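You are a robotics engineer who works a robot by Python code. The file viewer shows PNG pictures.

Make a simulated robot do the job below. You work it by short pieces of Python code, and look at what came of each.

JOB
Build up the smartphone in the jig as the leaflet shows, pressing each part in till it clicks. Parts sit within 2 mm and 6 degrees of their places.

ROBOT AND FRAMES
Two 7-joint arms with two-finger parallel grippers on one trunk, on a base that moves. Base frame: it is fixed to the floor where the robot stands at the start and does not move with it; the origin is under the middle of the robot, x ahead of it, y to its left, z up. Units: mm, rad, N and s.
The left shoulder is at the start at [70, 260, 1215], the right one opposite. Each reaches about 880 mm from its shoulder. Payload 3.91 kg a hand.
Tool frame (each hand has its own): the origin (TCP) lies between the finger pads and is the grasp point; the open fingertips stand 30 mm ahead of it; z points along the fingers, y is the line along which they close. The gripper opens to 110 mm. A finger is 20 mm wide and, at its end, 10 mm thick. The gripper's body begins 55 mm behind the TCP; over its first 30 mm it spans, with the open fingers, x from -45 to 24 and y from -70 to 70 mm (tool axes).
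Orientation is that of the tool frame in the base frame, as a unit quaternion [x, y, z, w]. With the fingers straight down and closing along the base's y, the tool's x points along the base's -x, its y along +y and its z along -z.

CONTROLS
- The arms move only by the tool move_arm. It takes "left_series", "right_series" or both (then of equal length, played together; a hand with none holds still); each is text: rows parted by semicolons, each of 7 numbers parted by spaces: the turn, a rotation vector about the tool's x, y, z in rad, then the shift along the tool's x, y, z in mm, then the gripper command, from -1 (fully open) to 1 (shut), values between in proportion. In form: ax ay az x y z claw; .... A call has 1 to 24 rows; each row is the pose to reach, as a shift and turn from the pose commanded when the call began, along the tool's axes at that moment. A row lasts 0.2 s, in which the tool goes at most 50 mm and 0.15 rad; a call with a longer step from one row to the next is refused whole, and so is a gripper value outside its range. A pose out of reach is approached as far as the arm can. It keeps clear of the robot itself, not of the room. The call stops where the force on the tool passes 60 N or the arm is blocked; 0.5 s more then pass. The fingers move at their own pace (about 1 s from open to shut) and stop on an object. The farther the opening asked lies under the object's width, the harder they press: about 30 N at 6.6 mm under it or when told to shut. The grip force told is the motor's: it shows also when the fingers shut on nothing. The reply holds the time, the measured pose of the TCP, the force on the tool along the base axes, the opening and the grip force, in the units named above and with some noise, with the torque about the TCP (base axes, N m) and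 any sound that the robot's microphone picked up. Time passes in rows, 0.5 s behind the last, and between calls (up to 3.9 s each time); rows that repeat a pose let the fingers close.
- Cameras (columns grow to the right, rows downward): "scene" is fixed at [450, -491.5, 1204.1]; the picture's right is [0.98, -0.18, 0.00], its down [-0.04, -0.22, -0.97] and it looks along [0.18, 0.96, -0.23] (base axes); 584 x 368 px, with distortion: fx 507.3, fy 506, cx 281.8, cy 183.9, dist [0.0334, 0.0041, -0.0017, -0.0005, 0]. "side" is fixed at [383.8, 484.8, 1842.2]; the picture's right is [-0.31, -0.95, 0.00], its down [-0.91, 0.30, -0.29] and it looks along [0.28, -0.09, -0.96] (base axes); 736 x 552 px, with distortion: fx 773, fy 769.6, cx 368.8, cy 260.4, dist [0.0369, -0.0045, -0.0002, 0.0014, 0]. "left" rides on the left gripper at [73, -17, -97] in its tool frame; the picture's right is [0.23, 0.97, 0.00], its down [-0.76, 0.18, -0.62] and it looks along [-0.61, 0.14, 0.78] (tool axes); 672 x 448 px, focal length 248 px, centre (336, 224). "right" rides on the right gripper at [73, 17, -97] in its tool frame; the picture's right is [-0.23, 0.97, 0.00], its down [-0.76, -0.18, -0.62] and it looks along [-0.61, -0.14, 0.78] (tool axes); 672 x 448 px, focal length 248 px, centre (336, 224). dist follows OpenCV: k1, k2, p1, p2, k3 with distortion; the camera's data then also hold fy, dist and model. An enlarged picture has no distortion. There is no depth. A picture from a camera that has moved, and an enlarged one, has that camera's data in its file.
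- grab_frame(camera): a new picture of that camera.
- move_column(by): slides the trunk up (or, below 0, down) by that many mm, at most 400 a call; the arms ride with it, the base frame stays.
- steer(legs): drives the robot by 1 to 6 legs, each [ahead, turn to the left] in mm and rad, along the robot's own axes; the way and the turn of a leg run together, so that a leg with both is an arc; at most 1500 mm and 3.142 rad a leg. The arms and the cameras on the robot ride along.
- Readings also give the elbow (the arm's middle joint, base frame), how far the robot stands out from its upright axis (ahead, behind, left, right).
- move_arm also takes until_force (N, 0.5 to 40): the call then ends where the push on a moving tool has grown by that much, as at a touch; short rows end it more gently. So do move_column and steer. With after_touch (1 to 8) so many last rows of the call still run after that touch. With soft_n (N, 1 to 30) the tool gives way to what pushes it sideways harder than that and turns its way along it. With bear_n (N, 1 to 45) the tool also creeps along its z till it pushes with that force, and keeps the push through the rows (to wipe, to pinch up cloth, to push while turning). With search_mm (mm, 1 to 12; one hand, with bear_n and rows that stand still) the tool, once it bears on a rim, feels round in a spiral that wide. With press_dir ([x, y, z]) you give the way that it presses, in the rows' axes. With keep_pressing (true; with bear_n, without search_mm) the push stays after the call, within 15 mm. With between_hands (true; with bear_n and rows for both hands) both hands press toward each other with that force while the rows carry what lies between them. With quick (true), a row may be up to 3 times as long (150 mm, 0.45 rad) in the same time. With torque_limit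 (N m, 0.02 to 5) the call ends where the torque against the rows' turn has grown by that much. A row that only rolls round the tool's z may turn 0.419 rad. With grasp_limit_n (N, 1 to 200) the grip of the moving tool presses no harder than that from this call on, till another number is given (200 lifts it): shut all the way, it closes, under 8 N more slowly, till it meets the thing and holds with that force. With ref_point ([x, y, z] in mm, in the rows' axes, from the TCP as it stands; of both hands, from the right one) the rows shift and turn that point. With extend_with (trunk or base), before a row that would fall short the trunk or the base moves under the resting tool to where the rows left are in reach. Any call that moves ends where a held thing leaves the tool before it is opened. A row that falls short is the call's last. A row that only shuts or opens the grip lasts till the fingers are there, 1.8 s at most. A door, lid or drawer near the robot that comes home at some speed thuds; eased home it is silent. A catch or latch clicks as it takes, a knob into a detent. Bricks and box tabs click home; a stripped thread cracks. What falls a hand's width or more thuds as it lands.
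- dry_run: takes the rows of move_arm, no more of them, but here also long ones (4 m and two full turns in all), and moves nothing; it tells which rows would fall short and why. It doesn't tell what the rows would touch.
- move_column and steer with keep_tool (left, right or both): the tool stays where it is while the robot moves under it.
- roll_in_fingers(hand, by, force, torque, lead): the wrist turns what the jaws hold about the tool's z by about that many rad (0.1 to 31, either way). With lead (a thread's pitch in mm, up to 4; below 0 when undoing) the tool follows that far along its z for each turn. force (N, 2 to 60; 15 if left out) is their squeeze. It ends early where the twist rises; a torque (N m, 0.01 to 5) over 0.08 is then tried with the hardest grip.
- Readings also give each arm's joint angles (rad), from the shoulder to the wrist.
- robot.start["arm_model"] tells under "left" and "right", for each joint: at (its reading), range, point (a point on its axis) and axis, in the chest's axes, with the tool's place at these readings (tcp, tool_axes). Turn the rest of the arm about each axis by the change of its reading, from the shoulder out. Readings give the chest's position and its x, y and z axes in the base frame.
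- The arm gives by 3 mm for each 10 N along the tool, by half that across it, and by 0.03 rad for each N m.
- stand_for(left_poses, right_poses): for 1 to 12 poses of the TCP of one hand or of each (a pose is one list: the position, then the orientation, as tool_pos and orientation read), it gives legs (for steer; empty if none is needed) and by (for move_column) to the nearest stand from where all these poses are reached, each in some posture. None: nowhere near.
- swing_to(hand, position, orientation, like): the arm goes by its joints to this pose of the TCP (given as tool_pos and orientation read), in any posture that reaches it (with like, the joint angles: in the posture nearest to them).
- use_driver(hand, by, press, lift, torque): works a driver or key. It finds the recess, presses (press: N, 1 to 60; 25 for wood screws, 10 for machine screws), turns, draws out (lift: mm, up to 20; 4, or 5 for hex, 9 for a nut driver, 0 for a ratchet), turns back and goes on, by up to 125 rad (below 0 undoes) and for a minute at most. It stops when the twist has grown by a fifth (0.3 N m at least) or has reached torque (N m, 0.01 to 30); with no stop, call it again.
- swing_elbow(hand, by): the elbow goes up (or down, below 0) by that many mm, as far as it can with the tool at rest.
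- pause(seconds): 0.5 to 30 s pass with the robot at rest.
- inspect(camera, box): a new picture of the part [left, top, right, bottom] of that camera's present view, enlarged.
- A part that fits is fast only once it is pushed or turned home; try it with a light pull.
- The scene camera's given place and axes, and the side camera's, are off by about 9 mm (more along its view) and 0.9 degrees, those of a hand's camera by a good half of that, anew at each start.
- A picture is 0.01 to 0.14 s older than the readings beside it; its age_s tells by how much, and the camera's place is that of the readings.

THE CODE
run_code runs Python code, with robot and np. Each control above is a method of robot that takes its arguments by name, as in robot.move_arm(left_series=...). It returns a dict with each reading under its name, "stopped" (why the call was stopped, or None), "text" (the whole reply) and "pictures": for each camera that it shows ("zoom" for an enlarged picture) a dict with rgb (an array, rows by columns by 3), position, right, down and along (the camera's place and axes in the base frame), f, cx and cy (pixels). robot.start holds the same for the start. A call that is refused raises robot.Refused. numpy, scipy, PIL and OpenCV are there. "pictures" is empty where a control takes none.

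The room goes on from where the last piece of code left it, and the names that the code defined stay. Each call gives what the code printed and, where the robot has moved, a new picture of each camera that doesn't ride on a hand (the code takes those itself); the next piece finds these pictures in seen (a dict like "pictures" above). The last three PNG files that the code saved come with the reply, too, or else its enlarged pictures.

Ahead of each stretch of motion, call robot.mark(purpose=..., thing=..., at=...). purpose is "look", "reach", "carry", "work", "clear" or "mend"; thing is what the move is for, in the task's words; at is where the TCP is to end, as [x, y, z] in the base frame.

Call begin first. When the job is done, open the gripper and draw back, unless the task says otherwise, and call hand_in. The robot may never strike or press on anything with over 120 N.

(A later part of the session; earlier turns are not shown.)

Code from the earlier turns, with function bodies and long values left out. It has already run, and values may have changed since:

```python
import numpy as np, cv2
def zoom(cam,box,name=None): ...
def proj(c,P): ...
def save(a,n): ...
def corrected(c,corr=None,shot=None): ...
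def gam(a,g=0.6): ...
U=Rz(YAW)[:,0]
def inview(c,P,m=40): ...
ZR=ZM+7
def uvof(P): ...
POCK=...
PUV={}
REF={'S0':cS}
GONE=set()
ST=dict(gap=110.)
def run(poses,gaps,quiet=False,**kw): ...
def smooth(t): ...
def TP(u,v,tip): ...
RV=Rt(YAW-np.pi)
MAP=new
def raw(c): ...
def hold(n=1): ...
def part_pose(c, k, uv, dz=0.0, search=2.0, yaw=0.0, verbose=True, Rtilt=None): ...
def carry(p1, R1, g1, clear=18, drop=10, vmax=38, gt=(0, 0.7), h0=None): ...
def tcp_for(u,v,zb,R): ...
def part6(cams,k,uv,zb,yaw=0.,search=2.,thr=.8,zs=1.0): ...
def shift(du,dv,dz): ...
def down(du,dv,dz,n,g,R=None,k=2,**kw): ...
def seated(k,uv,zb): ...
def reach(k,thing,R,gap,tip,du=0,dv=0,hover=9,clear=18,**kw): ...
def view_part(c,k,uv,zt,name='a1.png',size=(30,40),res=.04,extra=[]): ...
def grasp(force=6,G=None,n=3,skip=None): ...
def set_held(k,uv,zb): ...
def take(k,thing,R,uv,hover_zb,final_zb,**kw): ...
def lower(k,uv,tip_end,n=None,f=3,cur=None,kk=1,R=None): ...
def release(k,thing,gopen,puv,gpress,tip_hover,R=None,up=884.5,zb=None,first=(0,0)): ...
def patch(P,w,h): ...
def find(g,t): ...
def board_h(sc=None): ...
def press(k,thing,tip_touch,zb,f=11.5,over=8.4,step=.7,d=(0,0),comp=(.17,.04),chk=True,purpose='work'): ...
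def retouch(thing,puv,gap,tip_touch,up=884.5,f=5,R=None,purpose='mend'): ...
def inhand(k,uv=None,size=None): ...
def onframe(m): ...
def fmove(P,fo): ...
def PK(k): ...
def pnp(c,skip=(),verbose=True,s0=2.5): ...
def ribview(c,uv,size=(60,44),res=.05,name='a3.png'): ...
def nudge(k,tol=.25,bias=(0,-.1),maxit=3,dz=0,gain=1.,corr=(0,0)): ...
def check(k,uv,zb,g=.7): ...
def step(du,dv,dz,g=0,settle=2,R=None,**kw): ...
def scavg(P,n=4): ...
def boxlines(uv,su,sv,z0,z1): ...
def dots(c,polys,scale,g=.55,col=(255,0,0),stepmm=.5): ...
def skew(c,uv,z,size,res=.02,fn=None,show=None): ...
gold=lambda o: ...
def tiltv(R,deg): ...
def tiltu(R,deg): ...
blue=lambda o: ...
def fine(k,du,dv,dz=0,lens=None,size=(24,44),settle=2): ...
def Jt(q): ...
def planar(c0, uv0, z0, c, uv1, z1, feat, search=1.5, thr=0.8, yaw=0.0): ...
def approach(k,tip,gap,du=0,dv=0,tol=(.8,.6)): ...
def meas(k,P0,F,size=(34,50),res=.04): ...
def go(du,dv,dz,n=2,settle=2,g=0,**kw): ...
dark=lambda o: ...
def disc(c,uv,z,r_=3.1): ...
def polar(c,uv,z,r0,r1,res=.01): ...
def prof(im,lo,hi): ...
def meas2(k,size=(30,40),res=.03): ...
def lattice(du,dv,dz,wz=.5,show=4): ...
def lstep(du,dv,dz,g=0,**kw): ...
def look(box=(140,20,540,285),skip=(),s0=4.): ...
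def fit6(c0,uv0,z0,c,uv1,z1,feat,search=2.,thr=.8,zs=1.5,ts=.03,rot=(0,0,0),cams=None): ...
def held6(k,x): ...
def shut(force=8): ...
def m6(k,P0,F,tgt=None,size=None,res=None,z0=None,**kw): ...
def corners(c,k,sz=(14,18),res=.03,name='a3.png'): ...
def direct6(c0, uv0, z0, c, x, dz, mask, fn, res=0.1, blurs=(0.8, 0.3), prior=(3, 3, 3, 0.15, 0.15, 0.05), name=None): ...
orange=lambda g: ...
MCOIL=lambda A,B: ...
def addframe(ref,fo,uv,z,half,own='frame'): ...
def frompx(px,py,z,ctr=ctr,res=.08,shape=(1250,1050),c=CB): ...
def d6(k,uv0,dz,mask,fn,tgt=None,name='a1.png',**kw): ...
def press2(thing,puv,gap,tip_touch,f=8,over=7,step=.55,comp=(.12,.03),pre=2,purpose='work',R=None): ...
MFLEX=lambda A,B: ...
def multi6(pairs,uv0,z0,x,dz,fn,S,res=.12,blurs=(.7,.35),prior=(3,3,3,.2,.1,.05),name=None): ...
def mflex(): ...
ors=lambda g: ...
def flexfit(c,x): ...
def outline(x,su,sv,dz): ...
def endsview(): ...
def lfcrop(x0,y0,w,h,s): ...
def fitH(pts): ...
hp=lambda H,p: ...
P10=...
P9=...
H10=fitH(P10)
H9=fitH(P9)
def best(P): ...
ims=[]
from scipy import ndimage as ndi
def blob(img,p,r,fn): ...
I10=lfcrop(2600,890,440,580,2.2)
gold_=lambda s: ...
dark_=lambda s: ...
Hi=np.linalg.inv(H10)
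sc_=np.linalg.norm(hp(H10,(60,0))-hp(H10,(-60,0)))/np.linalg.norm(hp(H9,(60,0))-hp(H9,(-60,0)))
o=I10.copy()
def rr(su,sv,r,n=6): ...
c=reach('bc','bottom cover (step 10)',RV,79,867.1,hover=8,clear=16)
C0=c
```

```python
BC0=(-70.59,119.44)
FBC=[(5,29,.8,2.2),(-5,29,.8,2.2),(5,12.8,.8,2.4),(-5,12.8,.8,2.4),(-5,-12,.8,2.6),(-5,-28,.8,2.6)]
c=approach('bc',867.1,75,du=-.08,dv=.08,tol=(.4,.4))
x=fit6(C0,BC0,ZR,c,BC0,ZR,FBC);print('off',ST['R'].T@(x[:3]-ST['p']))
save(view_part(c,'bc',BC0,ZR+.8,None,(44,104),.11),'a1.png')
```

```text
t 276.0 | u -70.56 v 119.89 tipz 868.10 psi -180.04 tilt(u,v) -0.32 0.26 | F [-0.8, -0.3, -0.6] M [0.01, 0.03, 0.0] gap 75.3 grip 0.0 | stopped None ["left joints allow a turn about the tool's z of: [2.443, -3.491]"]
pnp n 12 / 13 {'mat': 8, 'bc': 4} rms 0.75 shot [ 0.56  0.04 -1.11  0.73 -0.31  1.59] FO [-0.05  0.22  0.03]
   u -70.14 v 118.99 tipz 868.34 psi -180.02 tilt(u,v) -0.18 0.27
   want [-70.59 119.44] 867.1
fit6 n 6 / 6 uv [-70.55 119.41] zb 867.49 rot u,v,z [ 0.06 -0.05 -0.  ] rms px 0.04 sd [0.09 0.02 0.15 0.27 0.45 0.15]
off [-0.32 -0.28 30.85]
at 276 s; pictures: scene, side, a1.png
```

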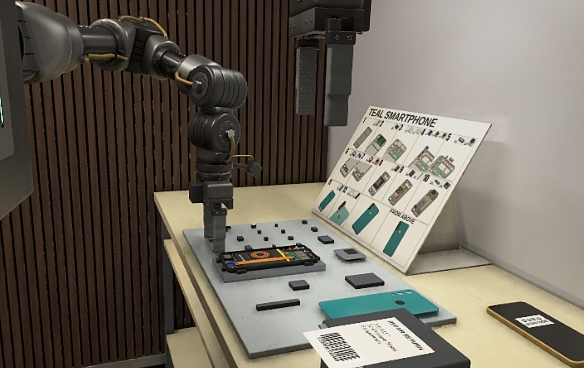

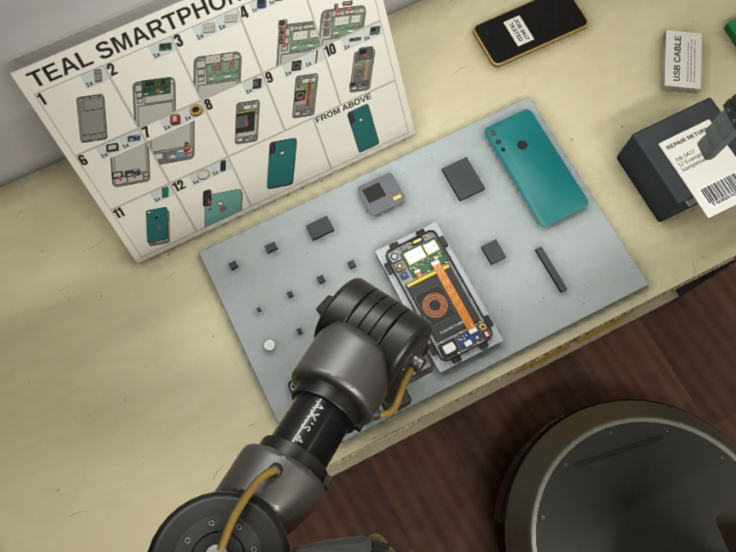

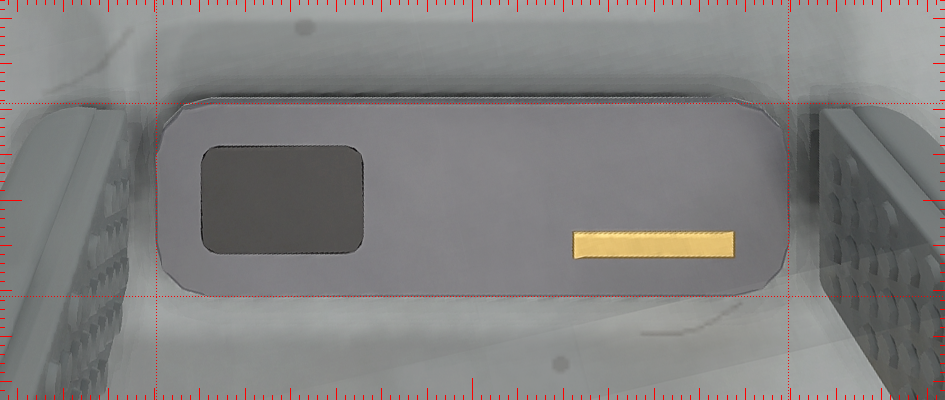

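```python
R=ST['R'];P=shift(-.2,.1,-1.4)
r=run([(P,R),(P,R),(P,R)],[74,73,0],grasp_limit_n=7);GONE.add('bc')
c=look();x=fit6(C0,BC0,ZR,c,BC0,ZR,FBC,ts=.08);held6('bc',x)
save(view_part(c,'bc',uvof(x[:3]),x[2]+.8,None,(44,104),.11),'a1.png')
```

```text
t 277.4 | u -70.80 v 120.94 tipz 864.90 psi -180.04 tilt(u,v) -0.32 0.26 | F [0.2, -0.5, 0.3] M [0.03, 0.02, 0.0] gap 69.2 grip 7.0 | stopped None ["left joints allow a turn about the tool's z of: [2.443, -3.491]"]
pnp n 9 / 10 {'mat': 9} rms 0.48 shot [ 0.85 -0.06  0.76  0.03 -0.56  2.07] FO [-0.05  0.22  0.03]
   u -70.02 v 118.90 tipz 866.27 psi -180.02 tilt(u,v) -0.28 0.21
fit6 n 6 / 6 uv [-70.45 119.09] zb 867.50 rot u,v,z [0.   0.08 0.01] rms px 0.06 sd [0.09 0.02 0.15 0.27 0.45 0.15]
held off [-0.29 -0.08 28.78]
at 277 s; pictures: scene, side, a1.png
```

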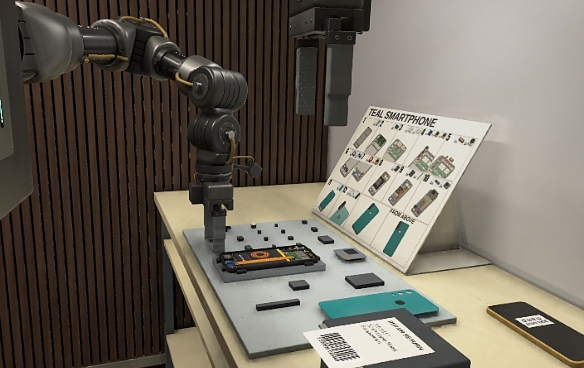

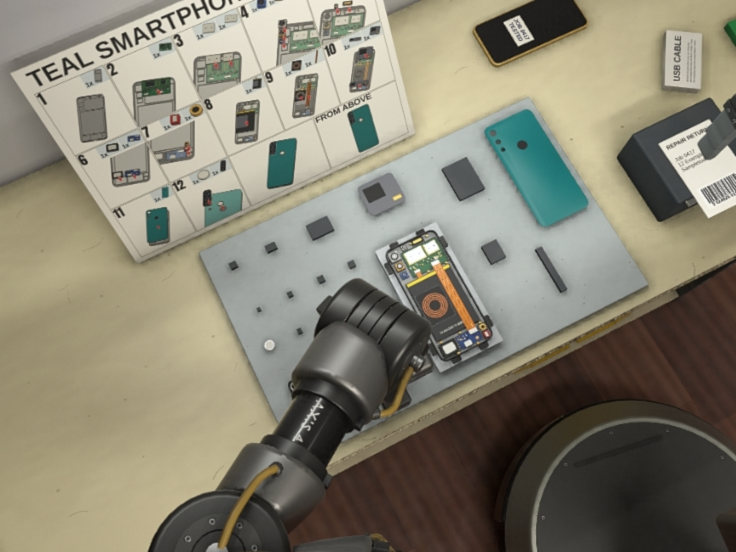

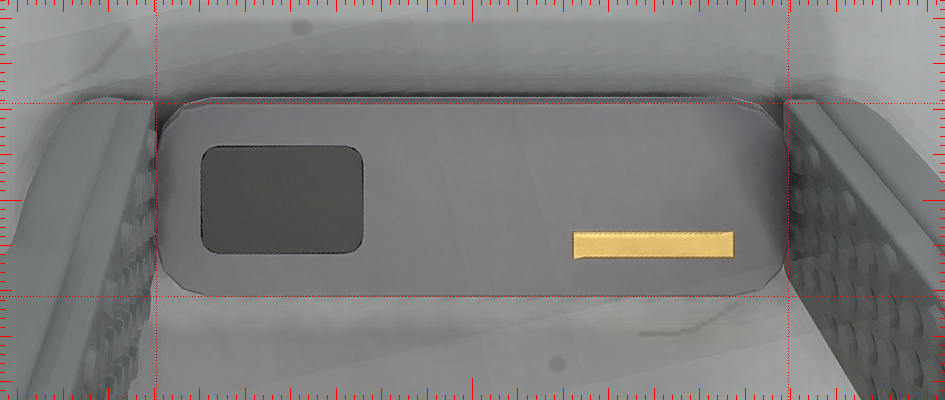

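```python
G=tcp_for(*PK('bc'),886.0,RV)
robot.mark(purpose='carry',thing='bottom cover (step 10)',at=[float(x) for x in tcp_for(*PK('bc'),884.5,RV)])
ps,gs=carry(G,RV,0,clear=16,drop=8,vmax=30);r=run(ps+[ps[-1]],gs+[0])
c=m6('bc',BC0,FBC,ts=.05)
save(ribview(c,PK((-55,0)),(70,96),.08,None),'a3.png')
```

```text
t 279.9 | u -70.07 v 2.23 tipz 884.30 psi -179.93 tilt(u,v) 0.35 0.09 | F [0.0, 0.1, 0.1] M [-0.01, 0.04, -0.03] gap 69.2 grip 7.4 | stopped None ["left joints allow a turn about the tool's z of: [2.967, -2.967]"]
pnp n 13 / 14 {'mat': 11, 'frame': 2} rms 0.58 shot [ 0.92 -0.32 -0.93  0.53  0.09  1.31] FO [-0.05  0.22  0.03]
   u -69.84 v 0.71 tipz 885.68 psi -180.01 tilt(u,v) 0.33 0.05
fit6 n 6 / 6 uv [-69.98   0.83] zb 886.86 rot u,v,z [-0.16 -0.58  0.02] rms px 0.06 sd [0.09 0.02 0.15 0.27 0.45 0.15]
   by offset [-69.96   0.82] zb 886.91 | target [-68.5    0.14] to go [ 1.48 -0.68] yaw to go 0.01 | off now [-0.31 -0.09 28.82]
at 280 s; pictures: scene, side, a3.png
```

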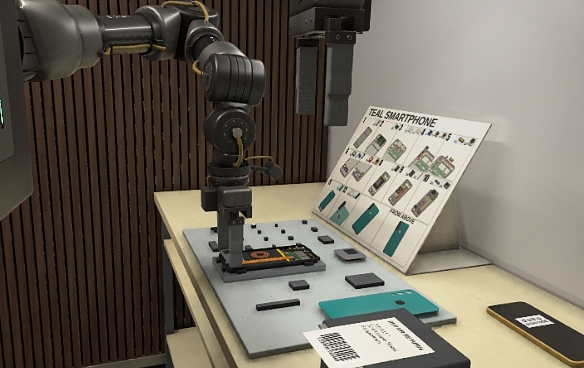

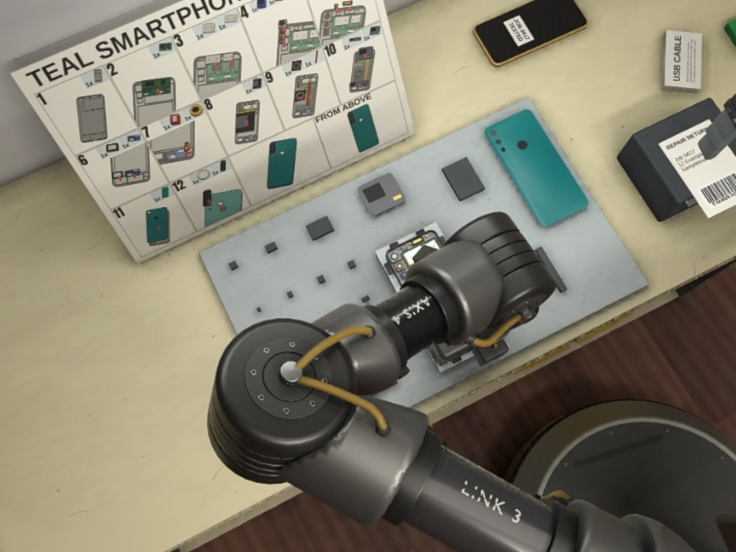

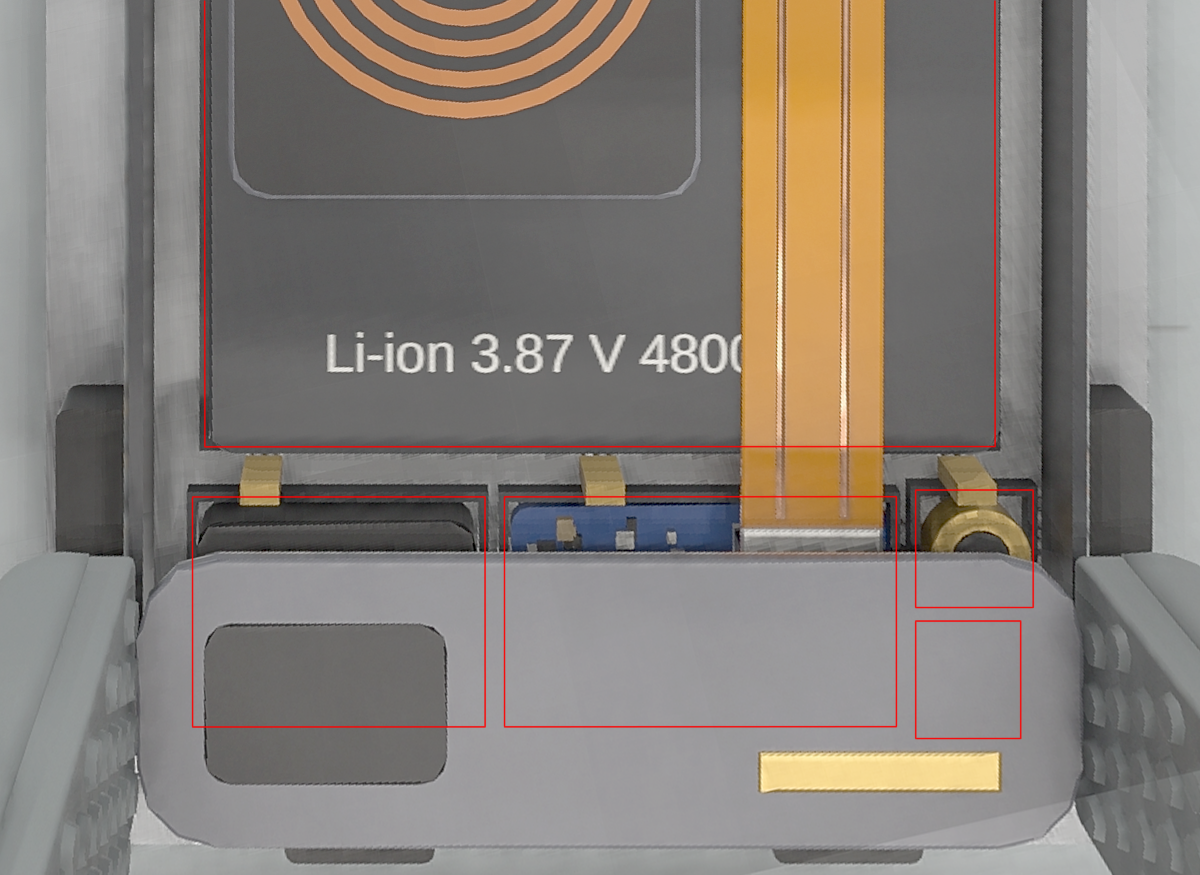

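```python
go(1.4,-.6,-2.2);c=m6('bc',BC0,FBC,ts=.05)
save(ribview(c,PK((-62,0)),(50,96),.1,None),'a3.png')
```

```text
t 280.8 | u -68.40 v 1.25 tipz 880.70 psi -179.93 tilt(u,v) 0.35 0.09 | F [0.6, 0.3, -0.4] M [-0.02, 0.01, 0.0] gap 69.2 grip 7.2 | stopped None ["left joints allow a turn about the tool's z of: [2.793, -2.967]"]
   mean F [0.02, 0.37, 0.28]
pnp n 9 / 10 {'mat': 9} rms 0.35 shot [ 0.59  0.17  0.32  0.34 -0.07  2.1 ] FO [-0.05  0.22  0.03]
   u -67.26 v 0.47 tipz 883.04 psi -179.96 tilt(u,v) 0.36 0.04
fit6 n 6 / 6 uv [-67.39   0.57] zb 884.23 rot u,v,z [-0.18 -0.64  0.07] rms px 0.05 sd [0.09 0.02 0.15 0.27 0.45 0.15]
   by offset [-67.37   0.57] zb 884.26 | target [-68.5    0.14] to go [-1.11 -0.43] yaw to go -0.04 | off now [-0.31 -0.08 28.81]
at 281 s; pictures: scene, side, a3.png
```

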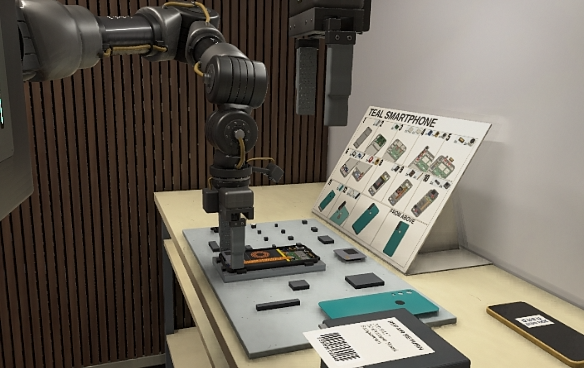

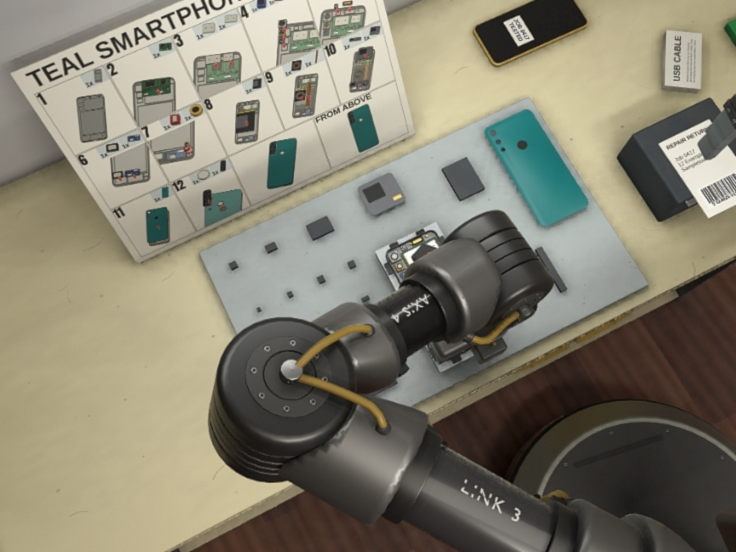

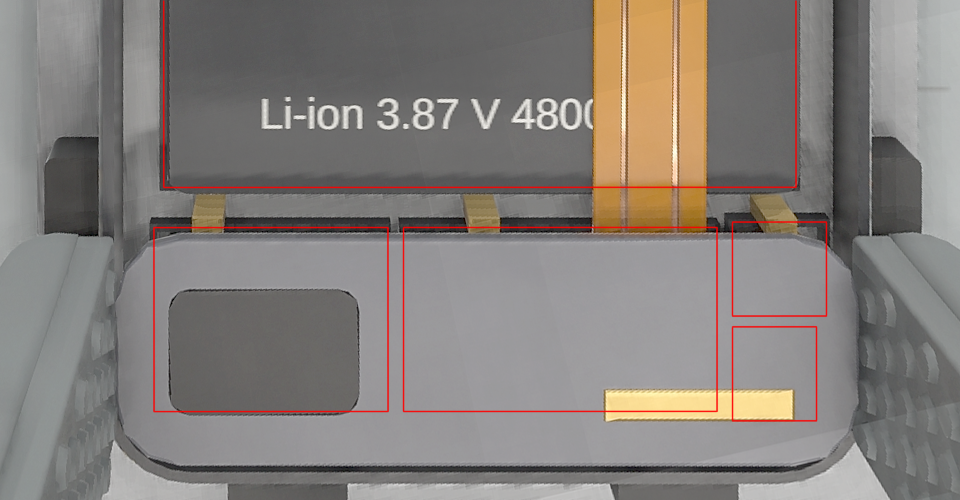

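```python
go(-.6,-.25,.2,n=1);c=m6('bc',BC0,FBC,ts=.05)
save(ribview(c,PK((-62,0)),(50,96),.1,None),'a3.png')
```

```text
t 281.5 | u -68.93 v -0.18 tipz 881.10 psi -179.93 tilt(u,v) 0.35 0.09 | F [-0.3, 0.0, 0.9] M [0.0, -0.04, -0.03] gap 69.2 grip 7.0 | stopped None ["left joints allow a turn about the tool's z of: [2.793, -2.967]"]
   mean F [-0.06, 0.5, 0.98]
pnp n 10 / 11 {'mat': 9, 'frame': 1} rms 0.51 shot [ 0.9   0.38 -0.88 -0.62 -0.9   1.97] FO [-0.05  0.22  0.03]
   u -68.39 v 0.02 tipz 883.00 psi -179.99 tilt(u,v) 0.37 0.02
fit6 n 6 / 6 uv [-68.51   0.11] zb 884.19 rot u,v,z [-0.2  -0.67  0.04] rms px 0.06 sd [0.09 0.02 0.15 0.27 0.45 0.15]
   by offset [-68.5    0.11] zb 884.22 | target [-68.5    0.14] to go [0.02 0.03] yaw to go -0.02 | off now [-0.3  -0.09 28.81]
at 282 s; pictures: scene, side, a3.png
```

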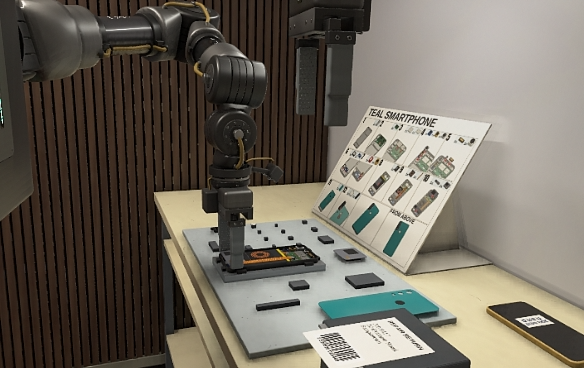

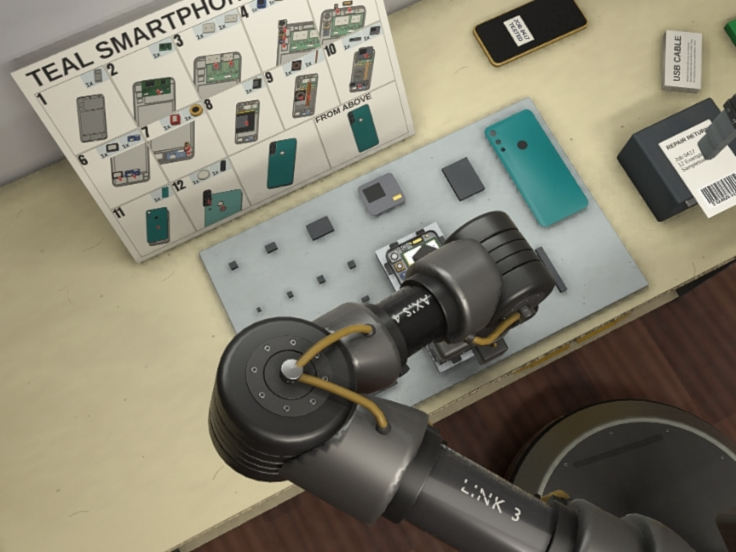

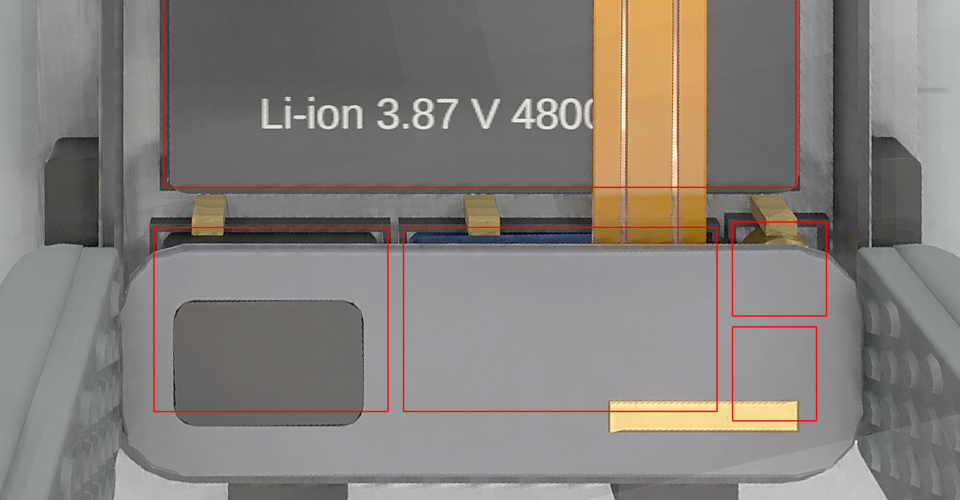

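```python
def letgo(k,thing,gopen,up=886.3,gnext=None,puv=None):
    R0=ST['R'];p0=ST['p'].copy();G=TP(*(PK(k) if puv is None else puv),up)
    robot.mark(purpose='clear',thing=thing,at=[float(x) for x in G])
    gn=gopen if gnext is None else gnext
    r=run([(p0,R0),(p0+[0,0,max(1.8,(G[2]-p0[2])*.7)],R0),(G,RV),(G,RV)],[gopen,gopen,gopen,gn],grasp_limit_n=8);return look()
c=letgo('bc','bottom cover (step 10)',75)
x=fit6(C0,BC0,ZR,c,PK('bc'),881.7,FBC,ts=.05);print(PK('bc'))
save(view_part(c,'bc',PK('bc'),x[2]+.8,None,(44,96),.08),'a1.png')
```

```text
t 282.9 | u -68.60 v -0.03 tipz 884.70 psi -180.04 tilt(u,v) -0.37 -0.32 | F [0.2, 1.2, -1.0] M [0.0, 0.02, 0.02] gap 75.4 grip 0.0 | stopped None ["left joints allow a turn about the tool's z of: [2.793, -2.967]"]
pnp n 10 / 11 {'mat': 9, 'frame': 1} rms 0.44 shot [-0.05 -0.16  0.34  0.   -0.81  0.98] FO [-0.05  0.22  0.03]
   u -67.67 v -0.90 tipz 886.30 psi -179.96 tilt(u,v) -0.26 -0.27
fit6 n 6 / 6 uv [-68.42   0.21] zb 882.05 rot u,v,z [ 0.09  0.04 -0.06] rms px 0.04 sd [0.09 0.02 0.16 0.29 0.47 0.16]
[-68.5    0.14]
at 283 s; pictures: scene, side, a1.png
```

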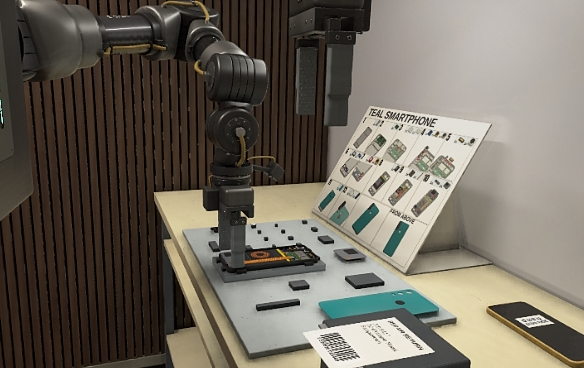

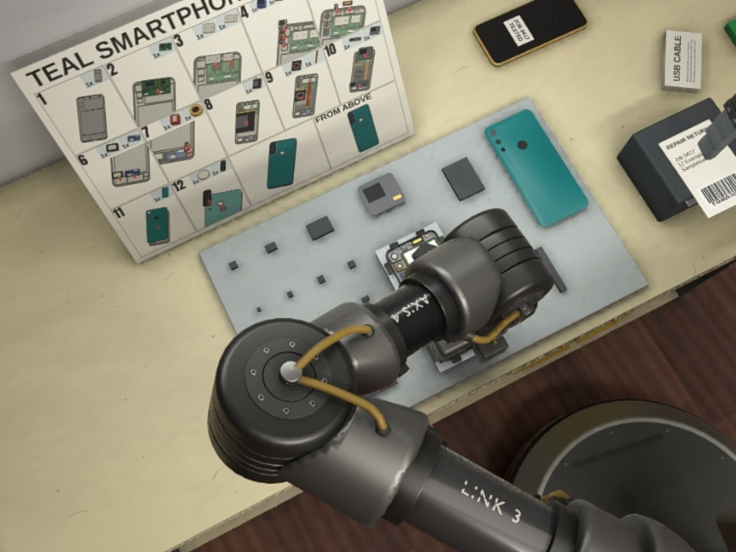

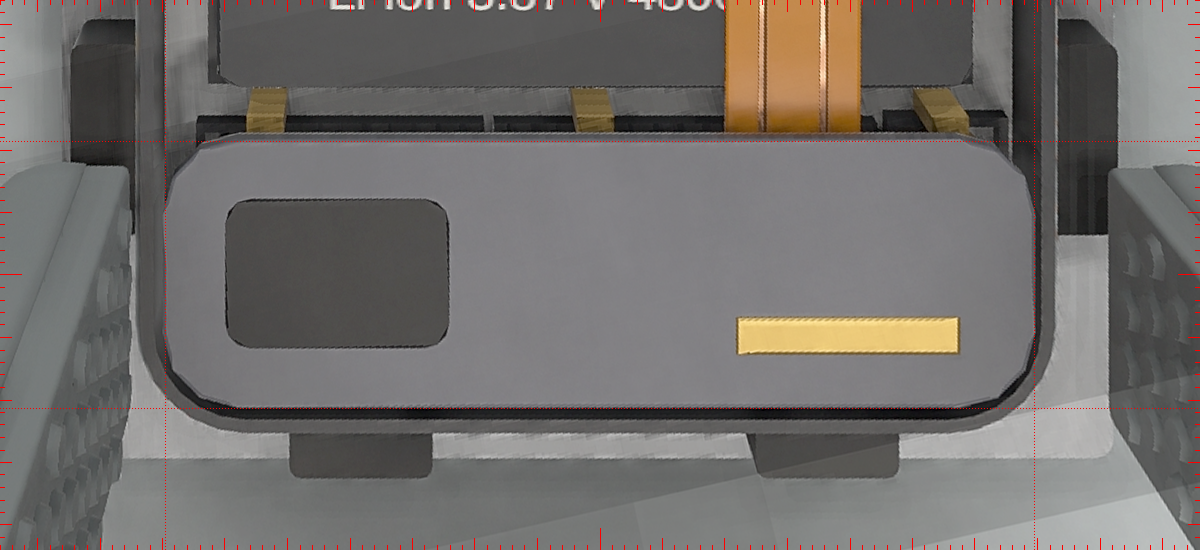

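```python
c=press2('bottom cover (step 10)',(-68.3,0.2),22,884.2,f=9,over=8.5)
x=fit6(C0,BC0,ZR,c,PK('bc'),880.65,FBC,ts=.005,zs=.5) if 0 else None
save(view_part(c,'bc',PK('bc'),881.45,None,(44,96),.08),'a1.png')
```

```text
t 284.7 | u -69.15 v 2.28 tipz 884.00 psi -180.04 tilt(u,v) -0.22 0.13 | F [-0.3, -0.7, 0.4] M [-0.01, -0.01, 0.0] gap 22.5 grip 0.0 | stopped None ["left joints allow a turn about the tool's z of: [2.793, -2.967]"]
t 287.3 | u -69.33 v 2.41 tipz 880.30 psi -180.04 tilt(u,v) -0.22 0.13 | F [0.1, 0.3, 0.7] M [-0.02, -0.03, 0.0] gap 22.5 grip 0.1 | stopped stopped in row 10 (left hand): the force on the tool changed by as much as was asked; the commanded pose now lies on the row's line, as far along as the tool got ["left joints allow a turn about the tool's z of: [2.793, -2.967]", 'heard: snap', "stopped in row 10 (left hand): the force on the tool changed by as much as was asked; the commanded pose now lies on the row's line, as far along as the tool got"]
HEARD ['heard: snap'] 17 rows
pnp n 9 / 11 {'mat': 8, 'frame': 1} rms 0.63 shot [0.86 0.1  0.1  1.11 0.6  2.16] FO [-0.05  0.22  0.03]
   u -69.24 v 0.91 tipz 882.92 psi -179.98 tilt(u,v) -0.22 0.09
at 287 s; pictures: scene, side, a1.png
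```

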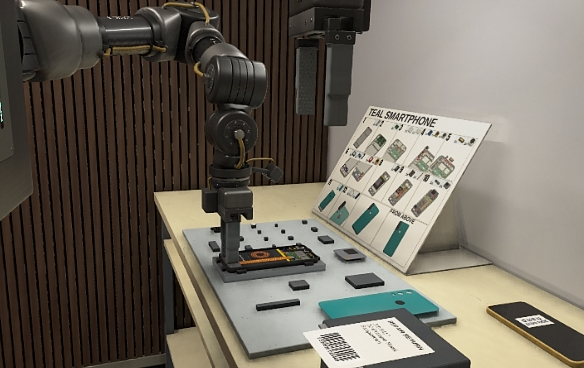

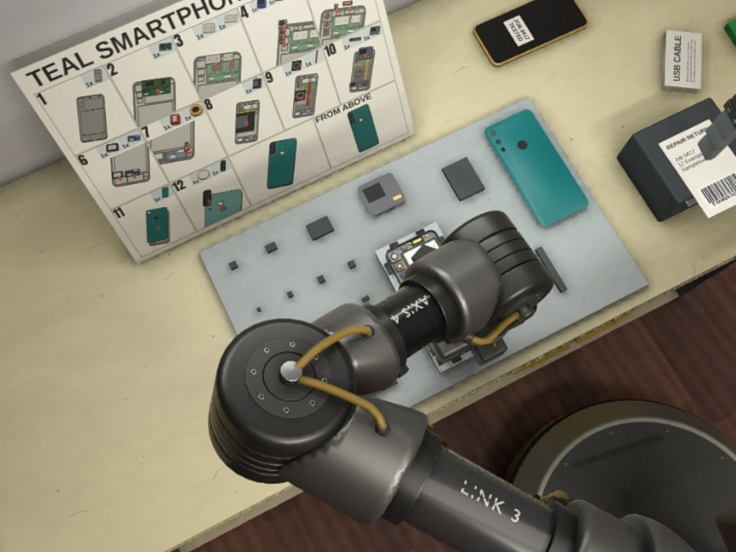

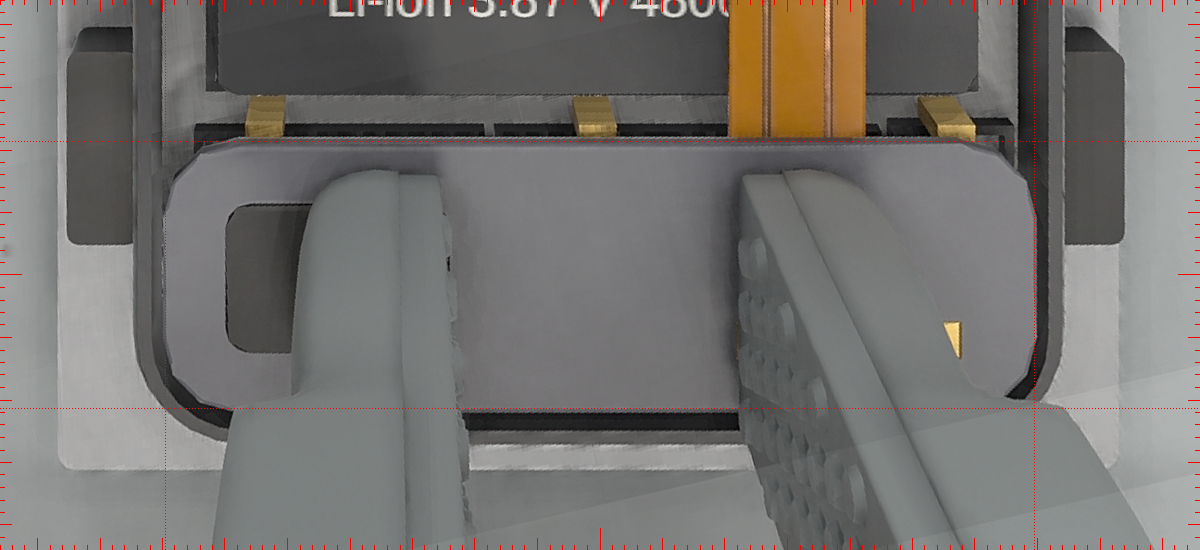

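```python
scn=corrected(dict(seen['scene'],cam='scene'));sid=corrected(dict(seen['side'],cam='side'))
def undist(cam,p):
    K={'scene':(507.3,506,281.8,183.9,[0.0334,0.0041,-0.0017,-0.0005,0]),'side':(773,769.6,368.8,260.4,[0.0369,-0.0045,-0.0002,0.0014,0])}[cam]
    return cv2.undistortPoints(np.array([[p]],float),np.array([[K[0],0,K[2]],[0,K[1],K[3]],[0,0,1]]),np.array(K[4],float))[0,0]
def tri2(ps,pd):
    A=np.zeros((3,3));b=np.zeros(3)
    for c_,p in((scn,ps),(sid,pd)):
        q=undist(c_['cam'],p);d=c_['right']*q[0]+c_['down']*q[1]+c_['along'];d/=np.linalg.norm(d);M=np.eye(3)-np.outer(d,d);A+=M;b+=M@c_['position']
    return np.linalg.solve(A,b)
Q=[tri2(*p) for p in(((311,209),(139,262)),((405,274),(415,133)),((369,106),(10,70)))]
for q in Q: print(uvof(q),q[2])
n=np.cross(Q[1]-Q[0],Q[2]-Q[0]);n/=np.linalg.norm(n);n*=-np.sign(n@U)
for k,tip in(('tc',866),('bat',869),('back',866)):
    Pc=TP(*PUV[k],tip)+RV@[73,-17,-97];print(k,'camera centre to leaflet',(Pc-Q[0])@n,' body corner',(TP(*PUV[k],tip)+RV@[24,0,-55]-Q[0])@n)
z=zoom('scene',[200,130,300,193]);save(gam(z['rgb'],.6),'a1.png')
print(proj(corrected(dict(z,cam='scene')),np.array([ST['p']+ST['R']@v for v in([73,-17,-97],[93,-17,-97],[73,-17,-117])])))
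```

```text
[221.17 328.3 ] 859.5420037088603
[223.11 -86.25] 854.5613268242346
[371.67 331.83] 1114.866800378902
tc camera centre to leaflet 61.76435317828775  body corner 82.81352145582937
bat camera centre to leaflet 90.68342070581433  body corner 111.73258898335597
back camera centre to leaflet 115.24330113287654  body corner 136.29246941041816
[[403.1  304.8 ]
 [466.82 301.41]
 [404.54 238.41]]
at 287 s; pictures: a1.png
```

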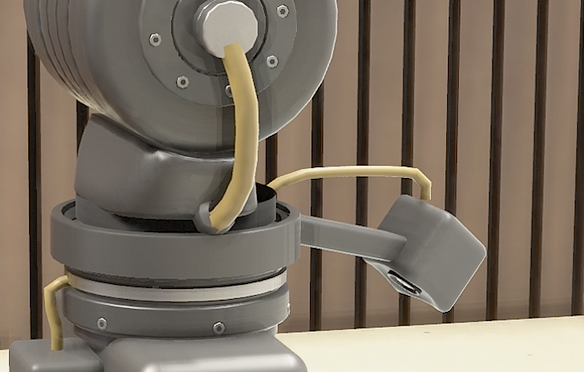

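```python
c=reach('tc','top cover (step 10)',RV,63,867.0,hover=8,clear=16)
C0=c
save(view_part(c,'tc',PUV['tc'],ZR+.8,None,(64,84),.075),'a1.png')
```

```text
t 290.4 | u 158.63 v -0.17 tipz 873.90 psi -180.04 tilt(u,v) -0.02 -0.23 | F [-0.2, 0.2, -1.0] M [-0.02, 0.03, 0.0] gap 63.5 grip 0.1 | stopped None ["left joints allow a turn about the tool's z of: [2.443, -3.84]"]
pnp n 11 / 12 {'mat': 7, 'tc': 4} rms 0.88 shot [-0.44 -0.15  0.59 -0.89  0.39  1.57] FO [-0.05  0.22  0.03]
   u 158.92 v -0.72 tipz 875.02 psi -179.97 tilt(u,v) 0.03 -0.31
   want u 158.82 v -0.19 tipz 867.00 psi -180.00 tilt(u,v) 0.00 0.00
at 290 s; pictures: scene, side, a1.png
```

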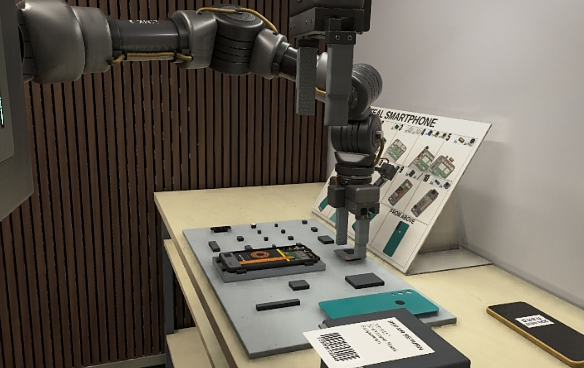

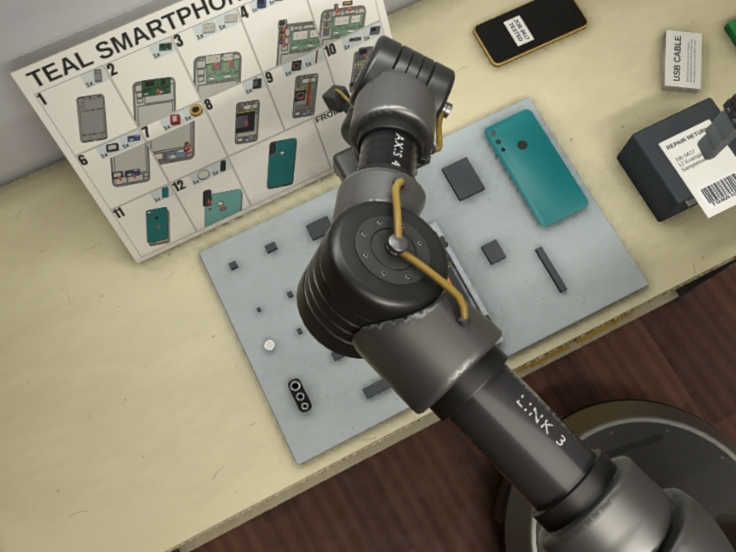

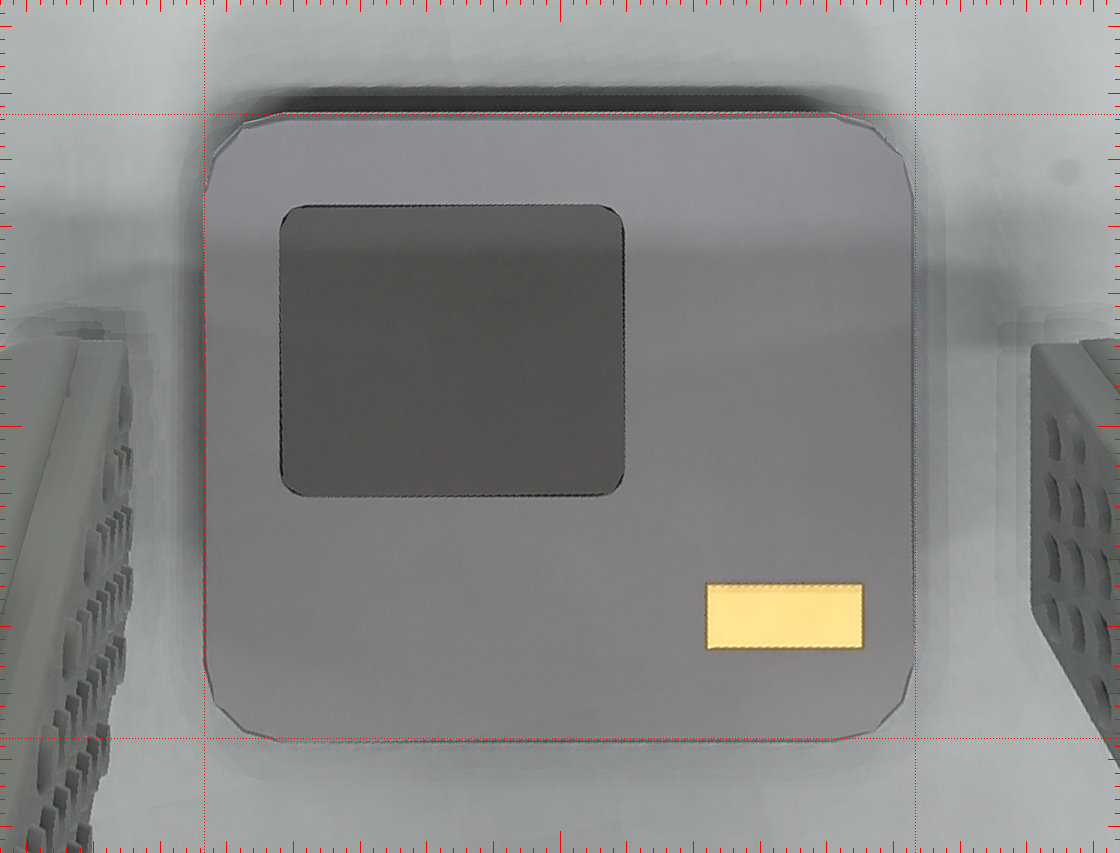

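```python
TC0=(158.52,-0.19)
FTC=[(16,20,.8,2.6),(-4,20,.8,2.6),(16,-4,.8,2.6),(-4,-4,.8,2.6),(-14,-12,.8,3),(-14,-21.5,.8,2.8)]
c=approach('tc',867.0,58.5,du=-.3,tol=(.4,.4))
x=fit6(C0,TC0,ZR,c,TC0,ZR,FTC);print('off',ST['R'].T@(x[:3]-ST['p']))
save(view_part(c,'tc',TC0,ZR+.8,None,(64,84),.14),'a1.png')
```

```text
t 291.2 | u 158.23 v 1.11 tipz 864.50 psi -180.04 tilt(u,v) 0.08 -0.47 | F [0.7, 0.8, 0.5] M [-0.03, -0.03, 0.02] gap 58.5 grip 0.0 | stopped None ["left joints allow a turn about the tool's z of: [2.443, -3.84]"]
pnp n 10 / 11 {'mat': 6, 'tc': 4} rms 0.94 shot [ 0.28  0.04  0.49 -0.75  0.1   1.88] FO [-0.05  0.22  0.03]
   u 157.66 v 0.27 tipz 866.77 psi -179.98 tilt(u,v) 0.01 -0.33
   want [158.52  -0.19] 867.0
fit6 n 6 / 6 uv [158.5   -0.21] zb 867.39 rot u,v,z [ 0.05  0.01 -0.05] rms px 0.15 sd [0.1  0.04 0.17 0.19 0.24 0.07]
off [ 0.84  0.32 29.38]
at 291 s; pictures: scene, side, a1.png
```

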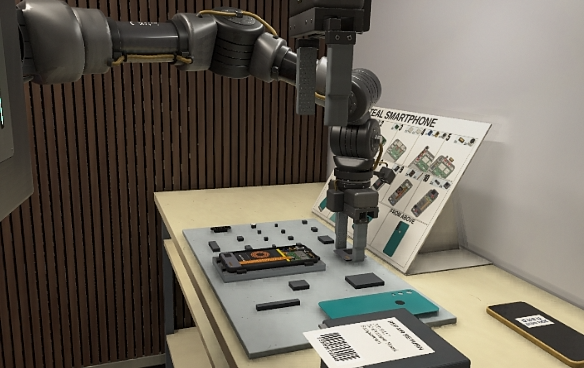

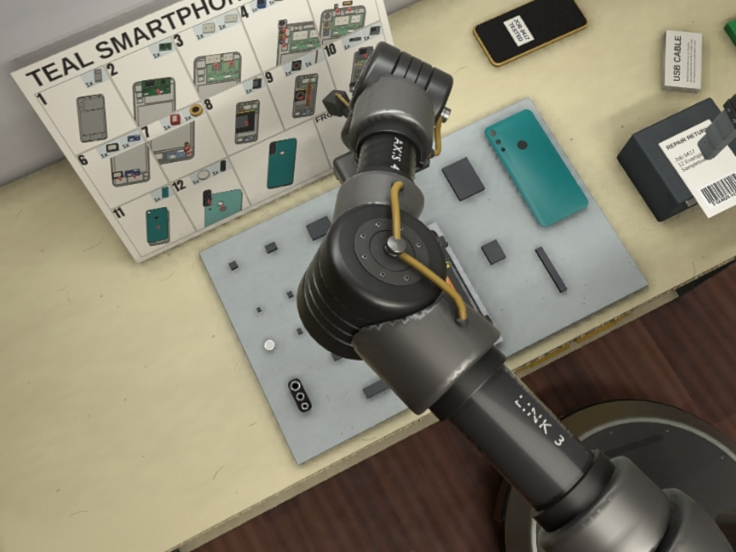

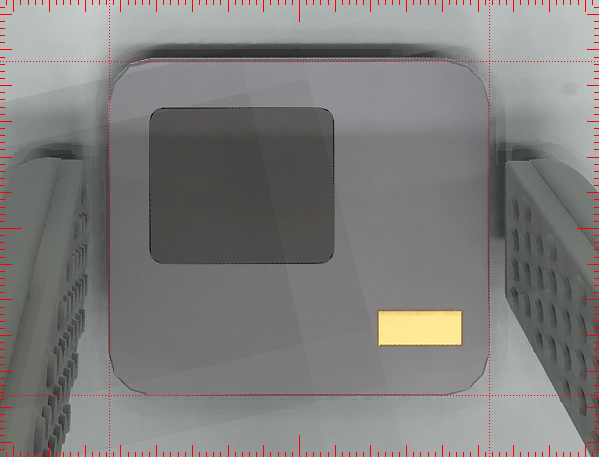

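```python
c=shut(7);x=fit6(C0,TC0,ZR,c,TC0,ZR,FTC,ts=.08);held6('tc',x)
save(view_part(c,'tc',uvof(x[:3]),x[2]+.8,None,(64,84),.14),'a1.png')
```

```text
t 292.2 | u 157.74 v 1.18 tipz 865.60 psi -180.04 tilt(u,v) 0.08 -0.47 | F [0.2, -0.8, 0.0] M [0.0, 0.02, 0.01] gap 52.7 grip 7.9 | stopped None ["left joints allow a turn about the tool's z of: [2.443, -3.84]"]
pnp n 7 / 8 {'mat': 7} rms 0.58 shot [-0.09 -0.7   1.01 -0.22 -1.02  1.66] FO [-0.05  0.22  0.03]
   u 157.83 v -0.35 tipz 867.12 psi -179.96 tilt(u,v) -0.04 -0.35
fit6 n 6 / 6 uv [158.35  -0.54] zb 868.56 rot u,v,z [ 1.57  0.15 -0.05] rms px 0.22 sd [0.1  0.04 0.19 0.19 0.25 0.08]
held off [ 0.55  0.02 28.55]
at 292 s; pictures: scene, side, a1.png
```

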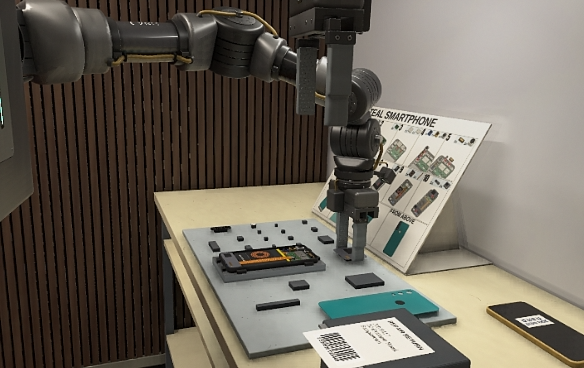

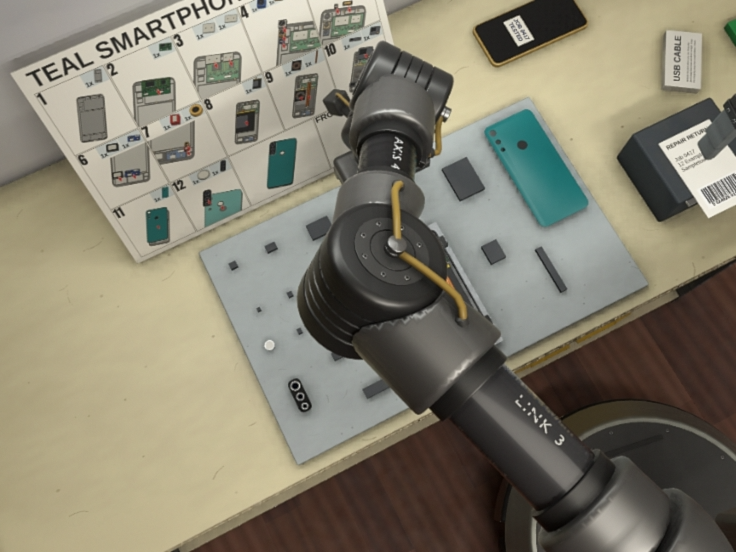

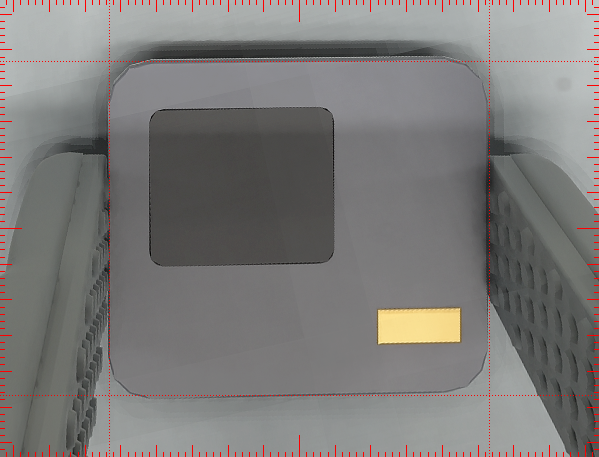

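```python
G=tcp_for(*PK('tc'),886.3,RV)
robot.mark(purpose='carry',thing='top cover (step 10)',at=[float(x) for x in tcp_for(*PK('tc'),884.7,RV)])
ps,gs=carry(G,RV,0,clear=14,drop=8,vmax=30);r=run(ps+[ps[-1]],gs+[0])
c=m6('tc',TC0,FTC,ts=.05)
save(ribview(c,PK((50,0)),(80,96),.08,None),'a3.png')
```

```text
t 294.5 | u 54.29 v -6.05 tipz 882.00 psi -180.04 tilt(u,v) 0.02 0.23 | F [0.8, 0.0, 0.9] M [0.01, -0.02, -0.02] gap 52.7 grip 7.8 | stopped None ["left joints allow a turn about the tool's z of: [2.618, -3.316]"]
pnp n 5 / 5 {'mat': 5} rms 0.44 shot [ 0.65  1.01 -0.12 -0.15 -0.47  1.7 ] FO [-0.05  0.22  0.03]
   u 53.74 v -6.80 tipz 883.62 psi -180.00 tilt(u,v) -0.01 0.28
fit6 n 6 / 6 uv [54.27 -6.65] zb 885.03 rot u,v,z [ 2.11  0.12 -0.05] rms px 0.23 sd [0.1  0.04 0.19 0.19 0.24 0.08]
   by offset [54.28 -6.67] zb 885.07 | target [54.16 -8.1 ] to go [-0.12 -1.45] yaw to go 0.08 | off now [ 0.54  0.   28.59]
at 295 s; pictures: scene, side, a3.png
```

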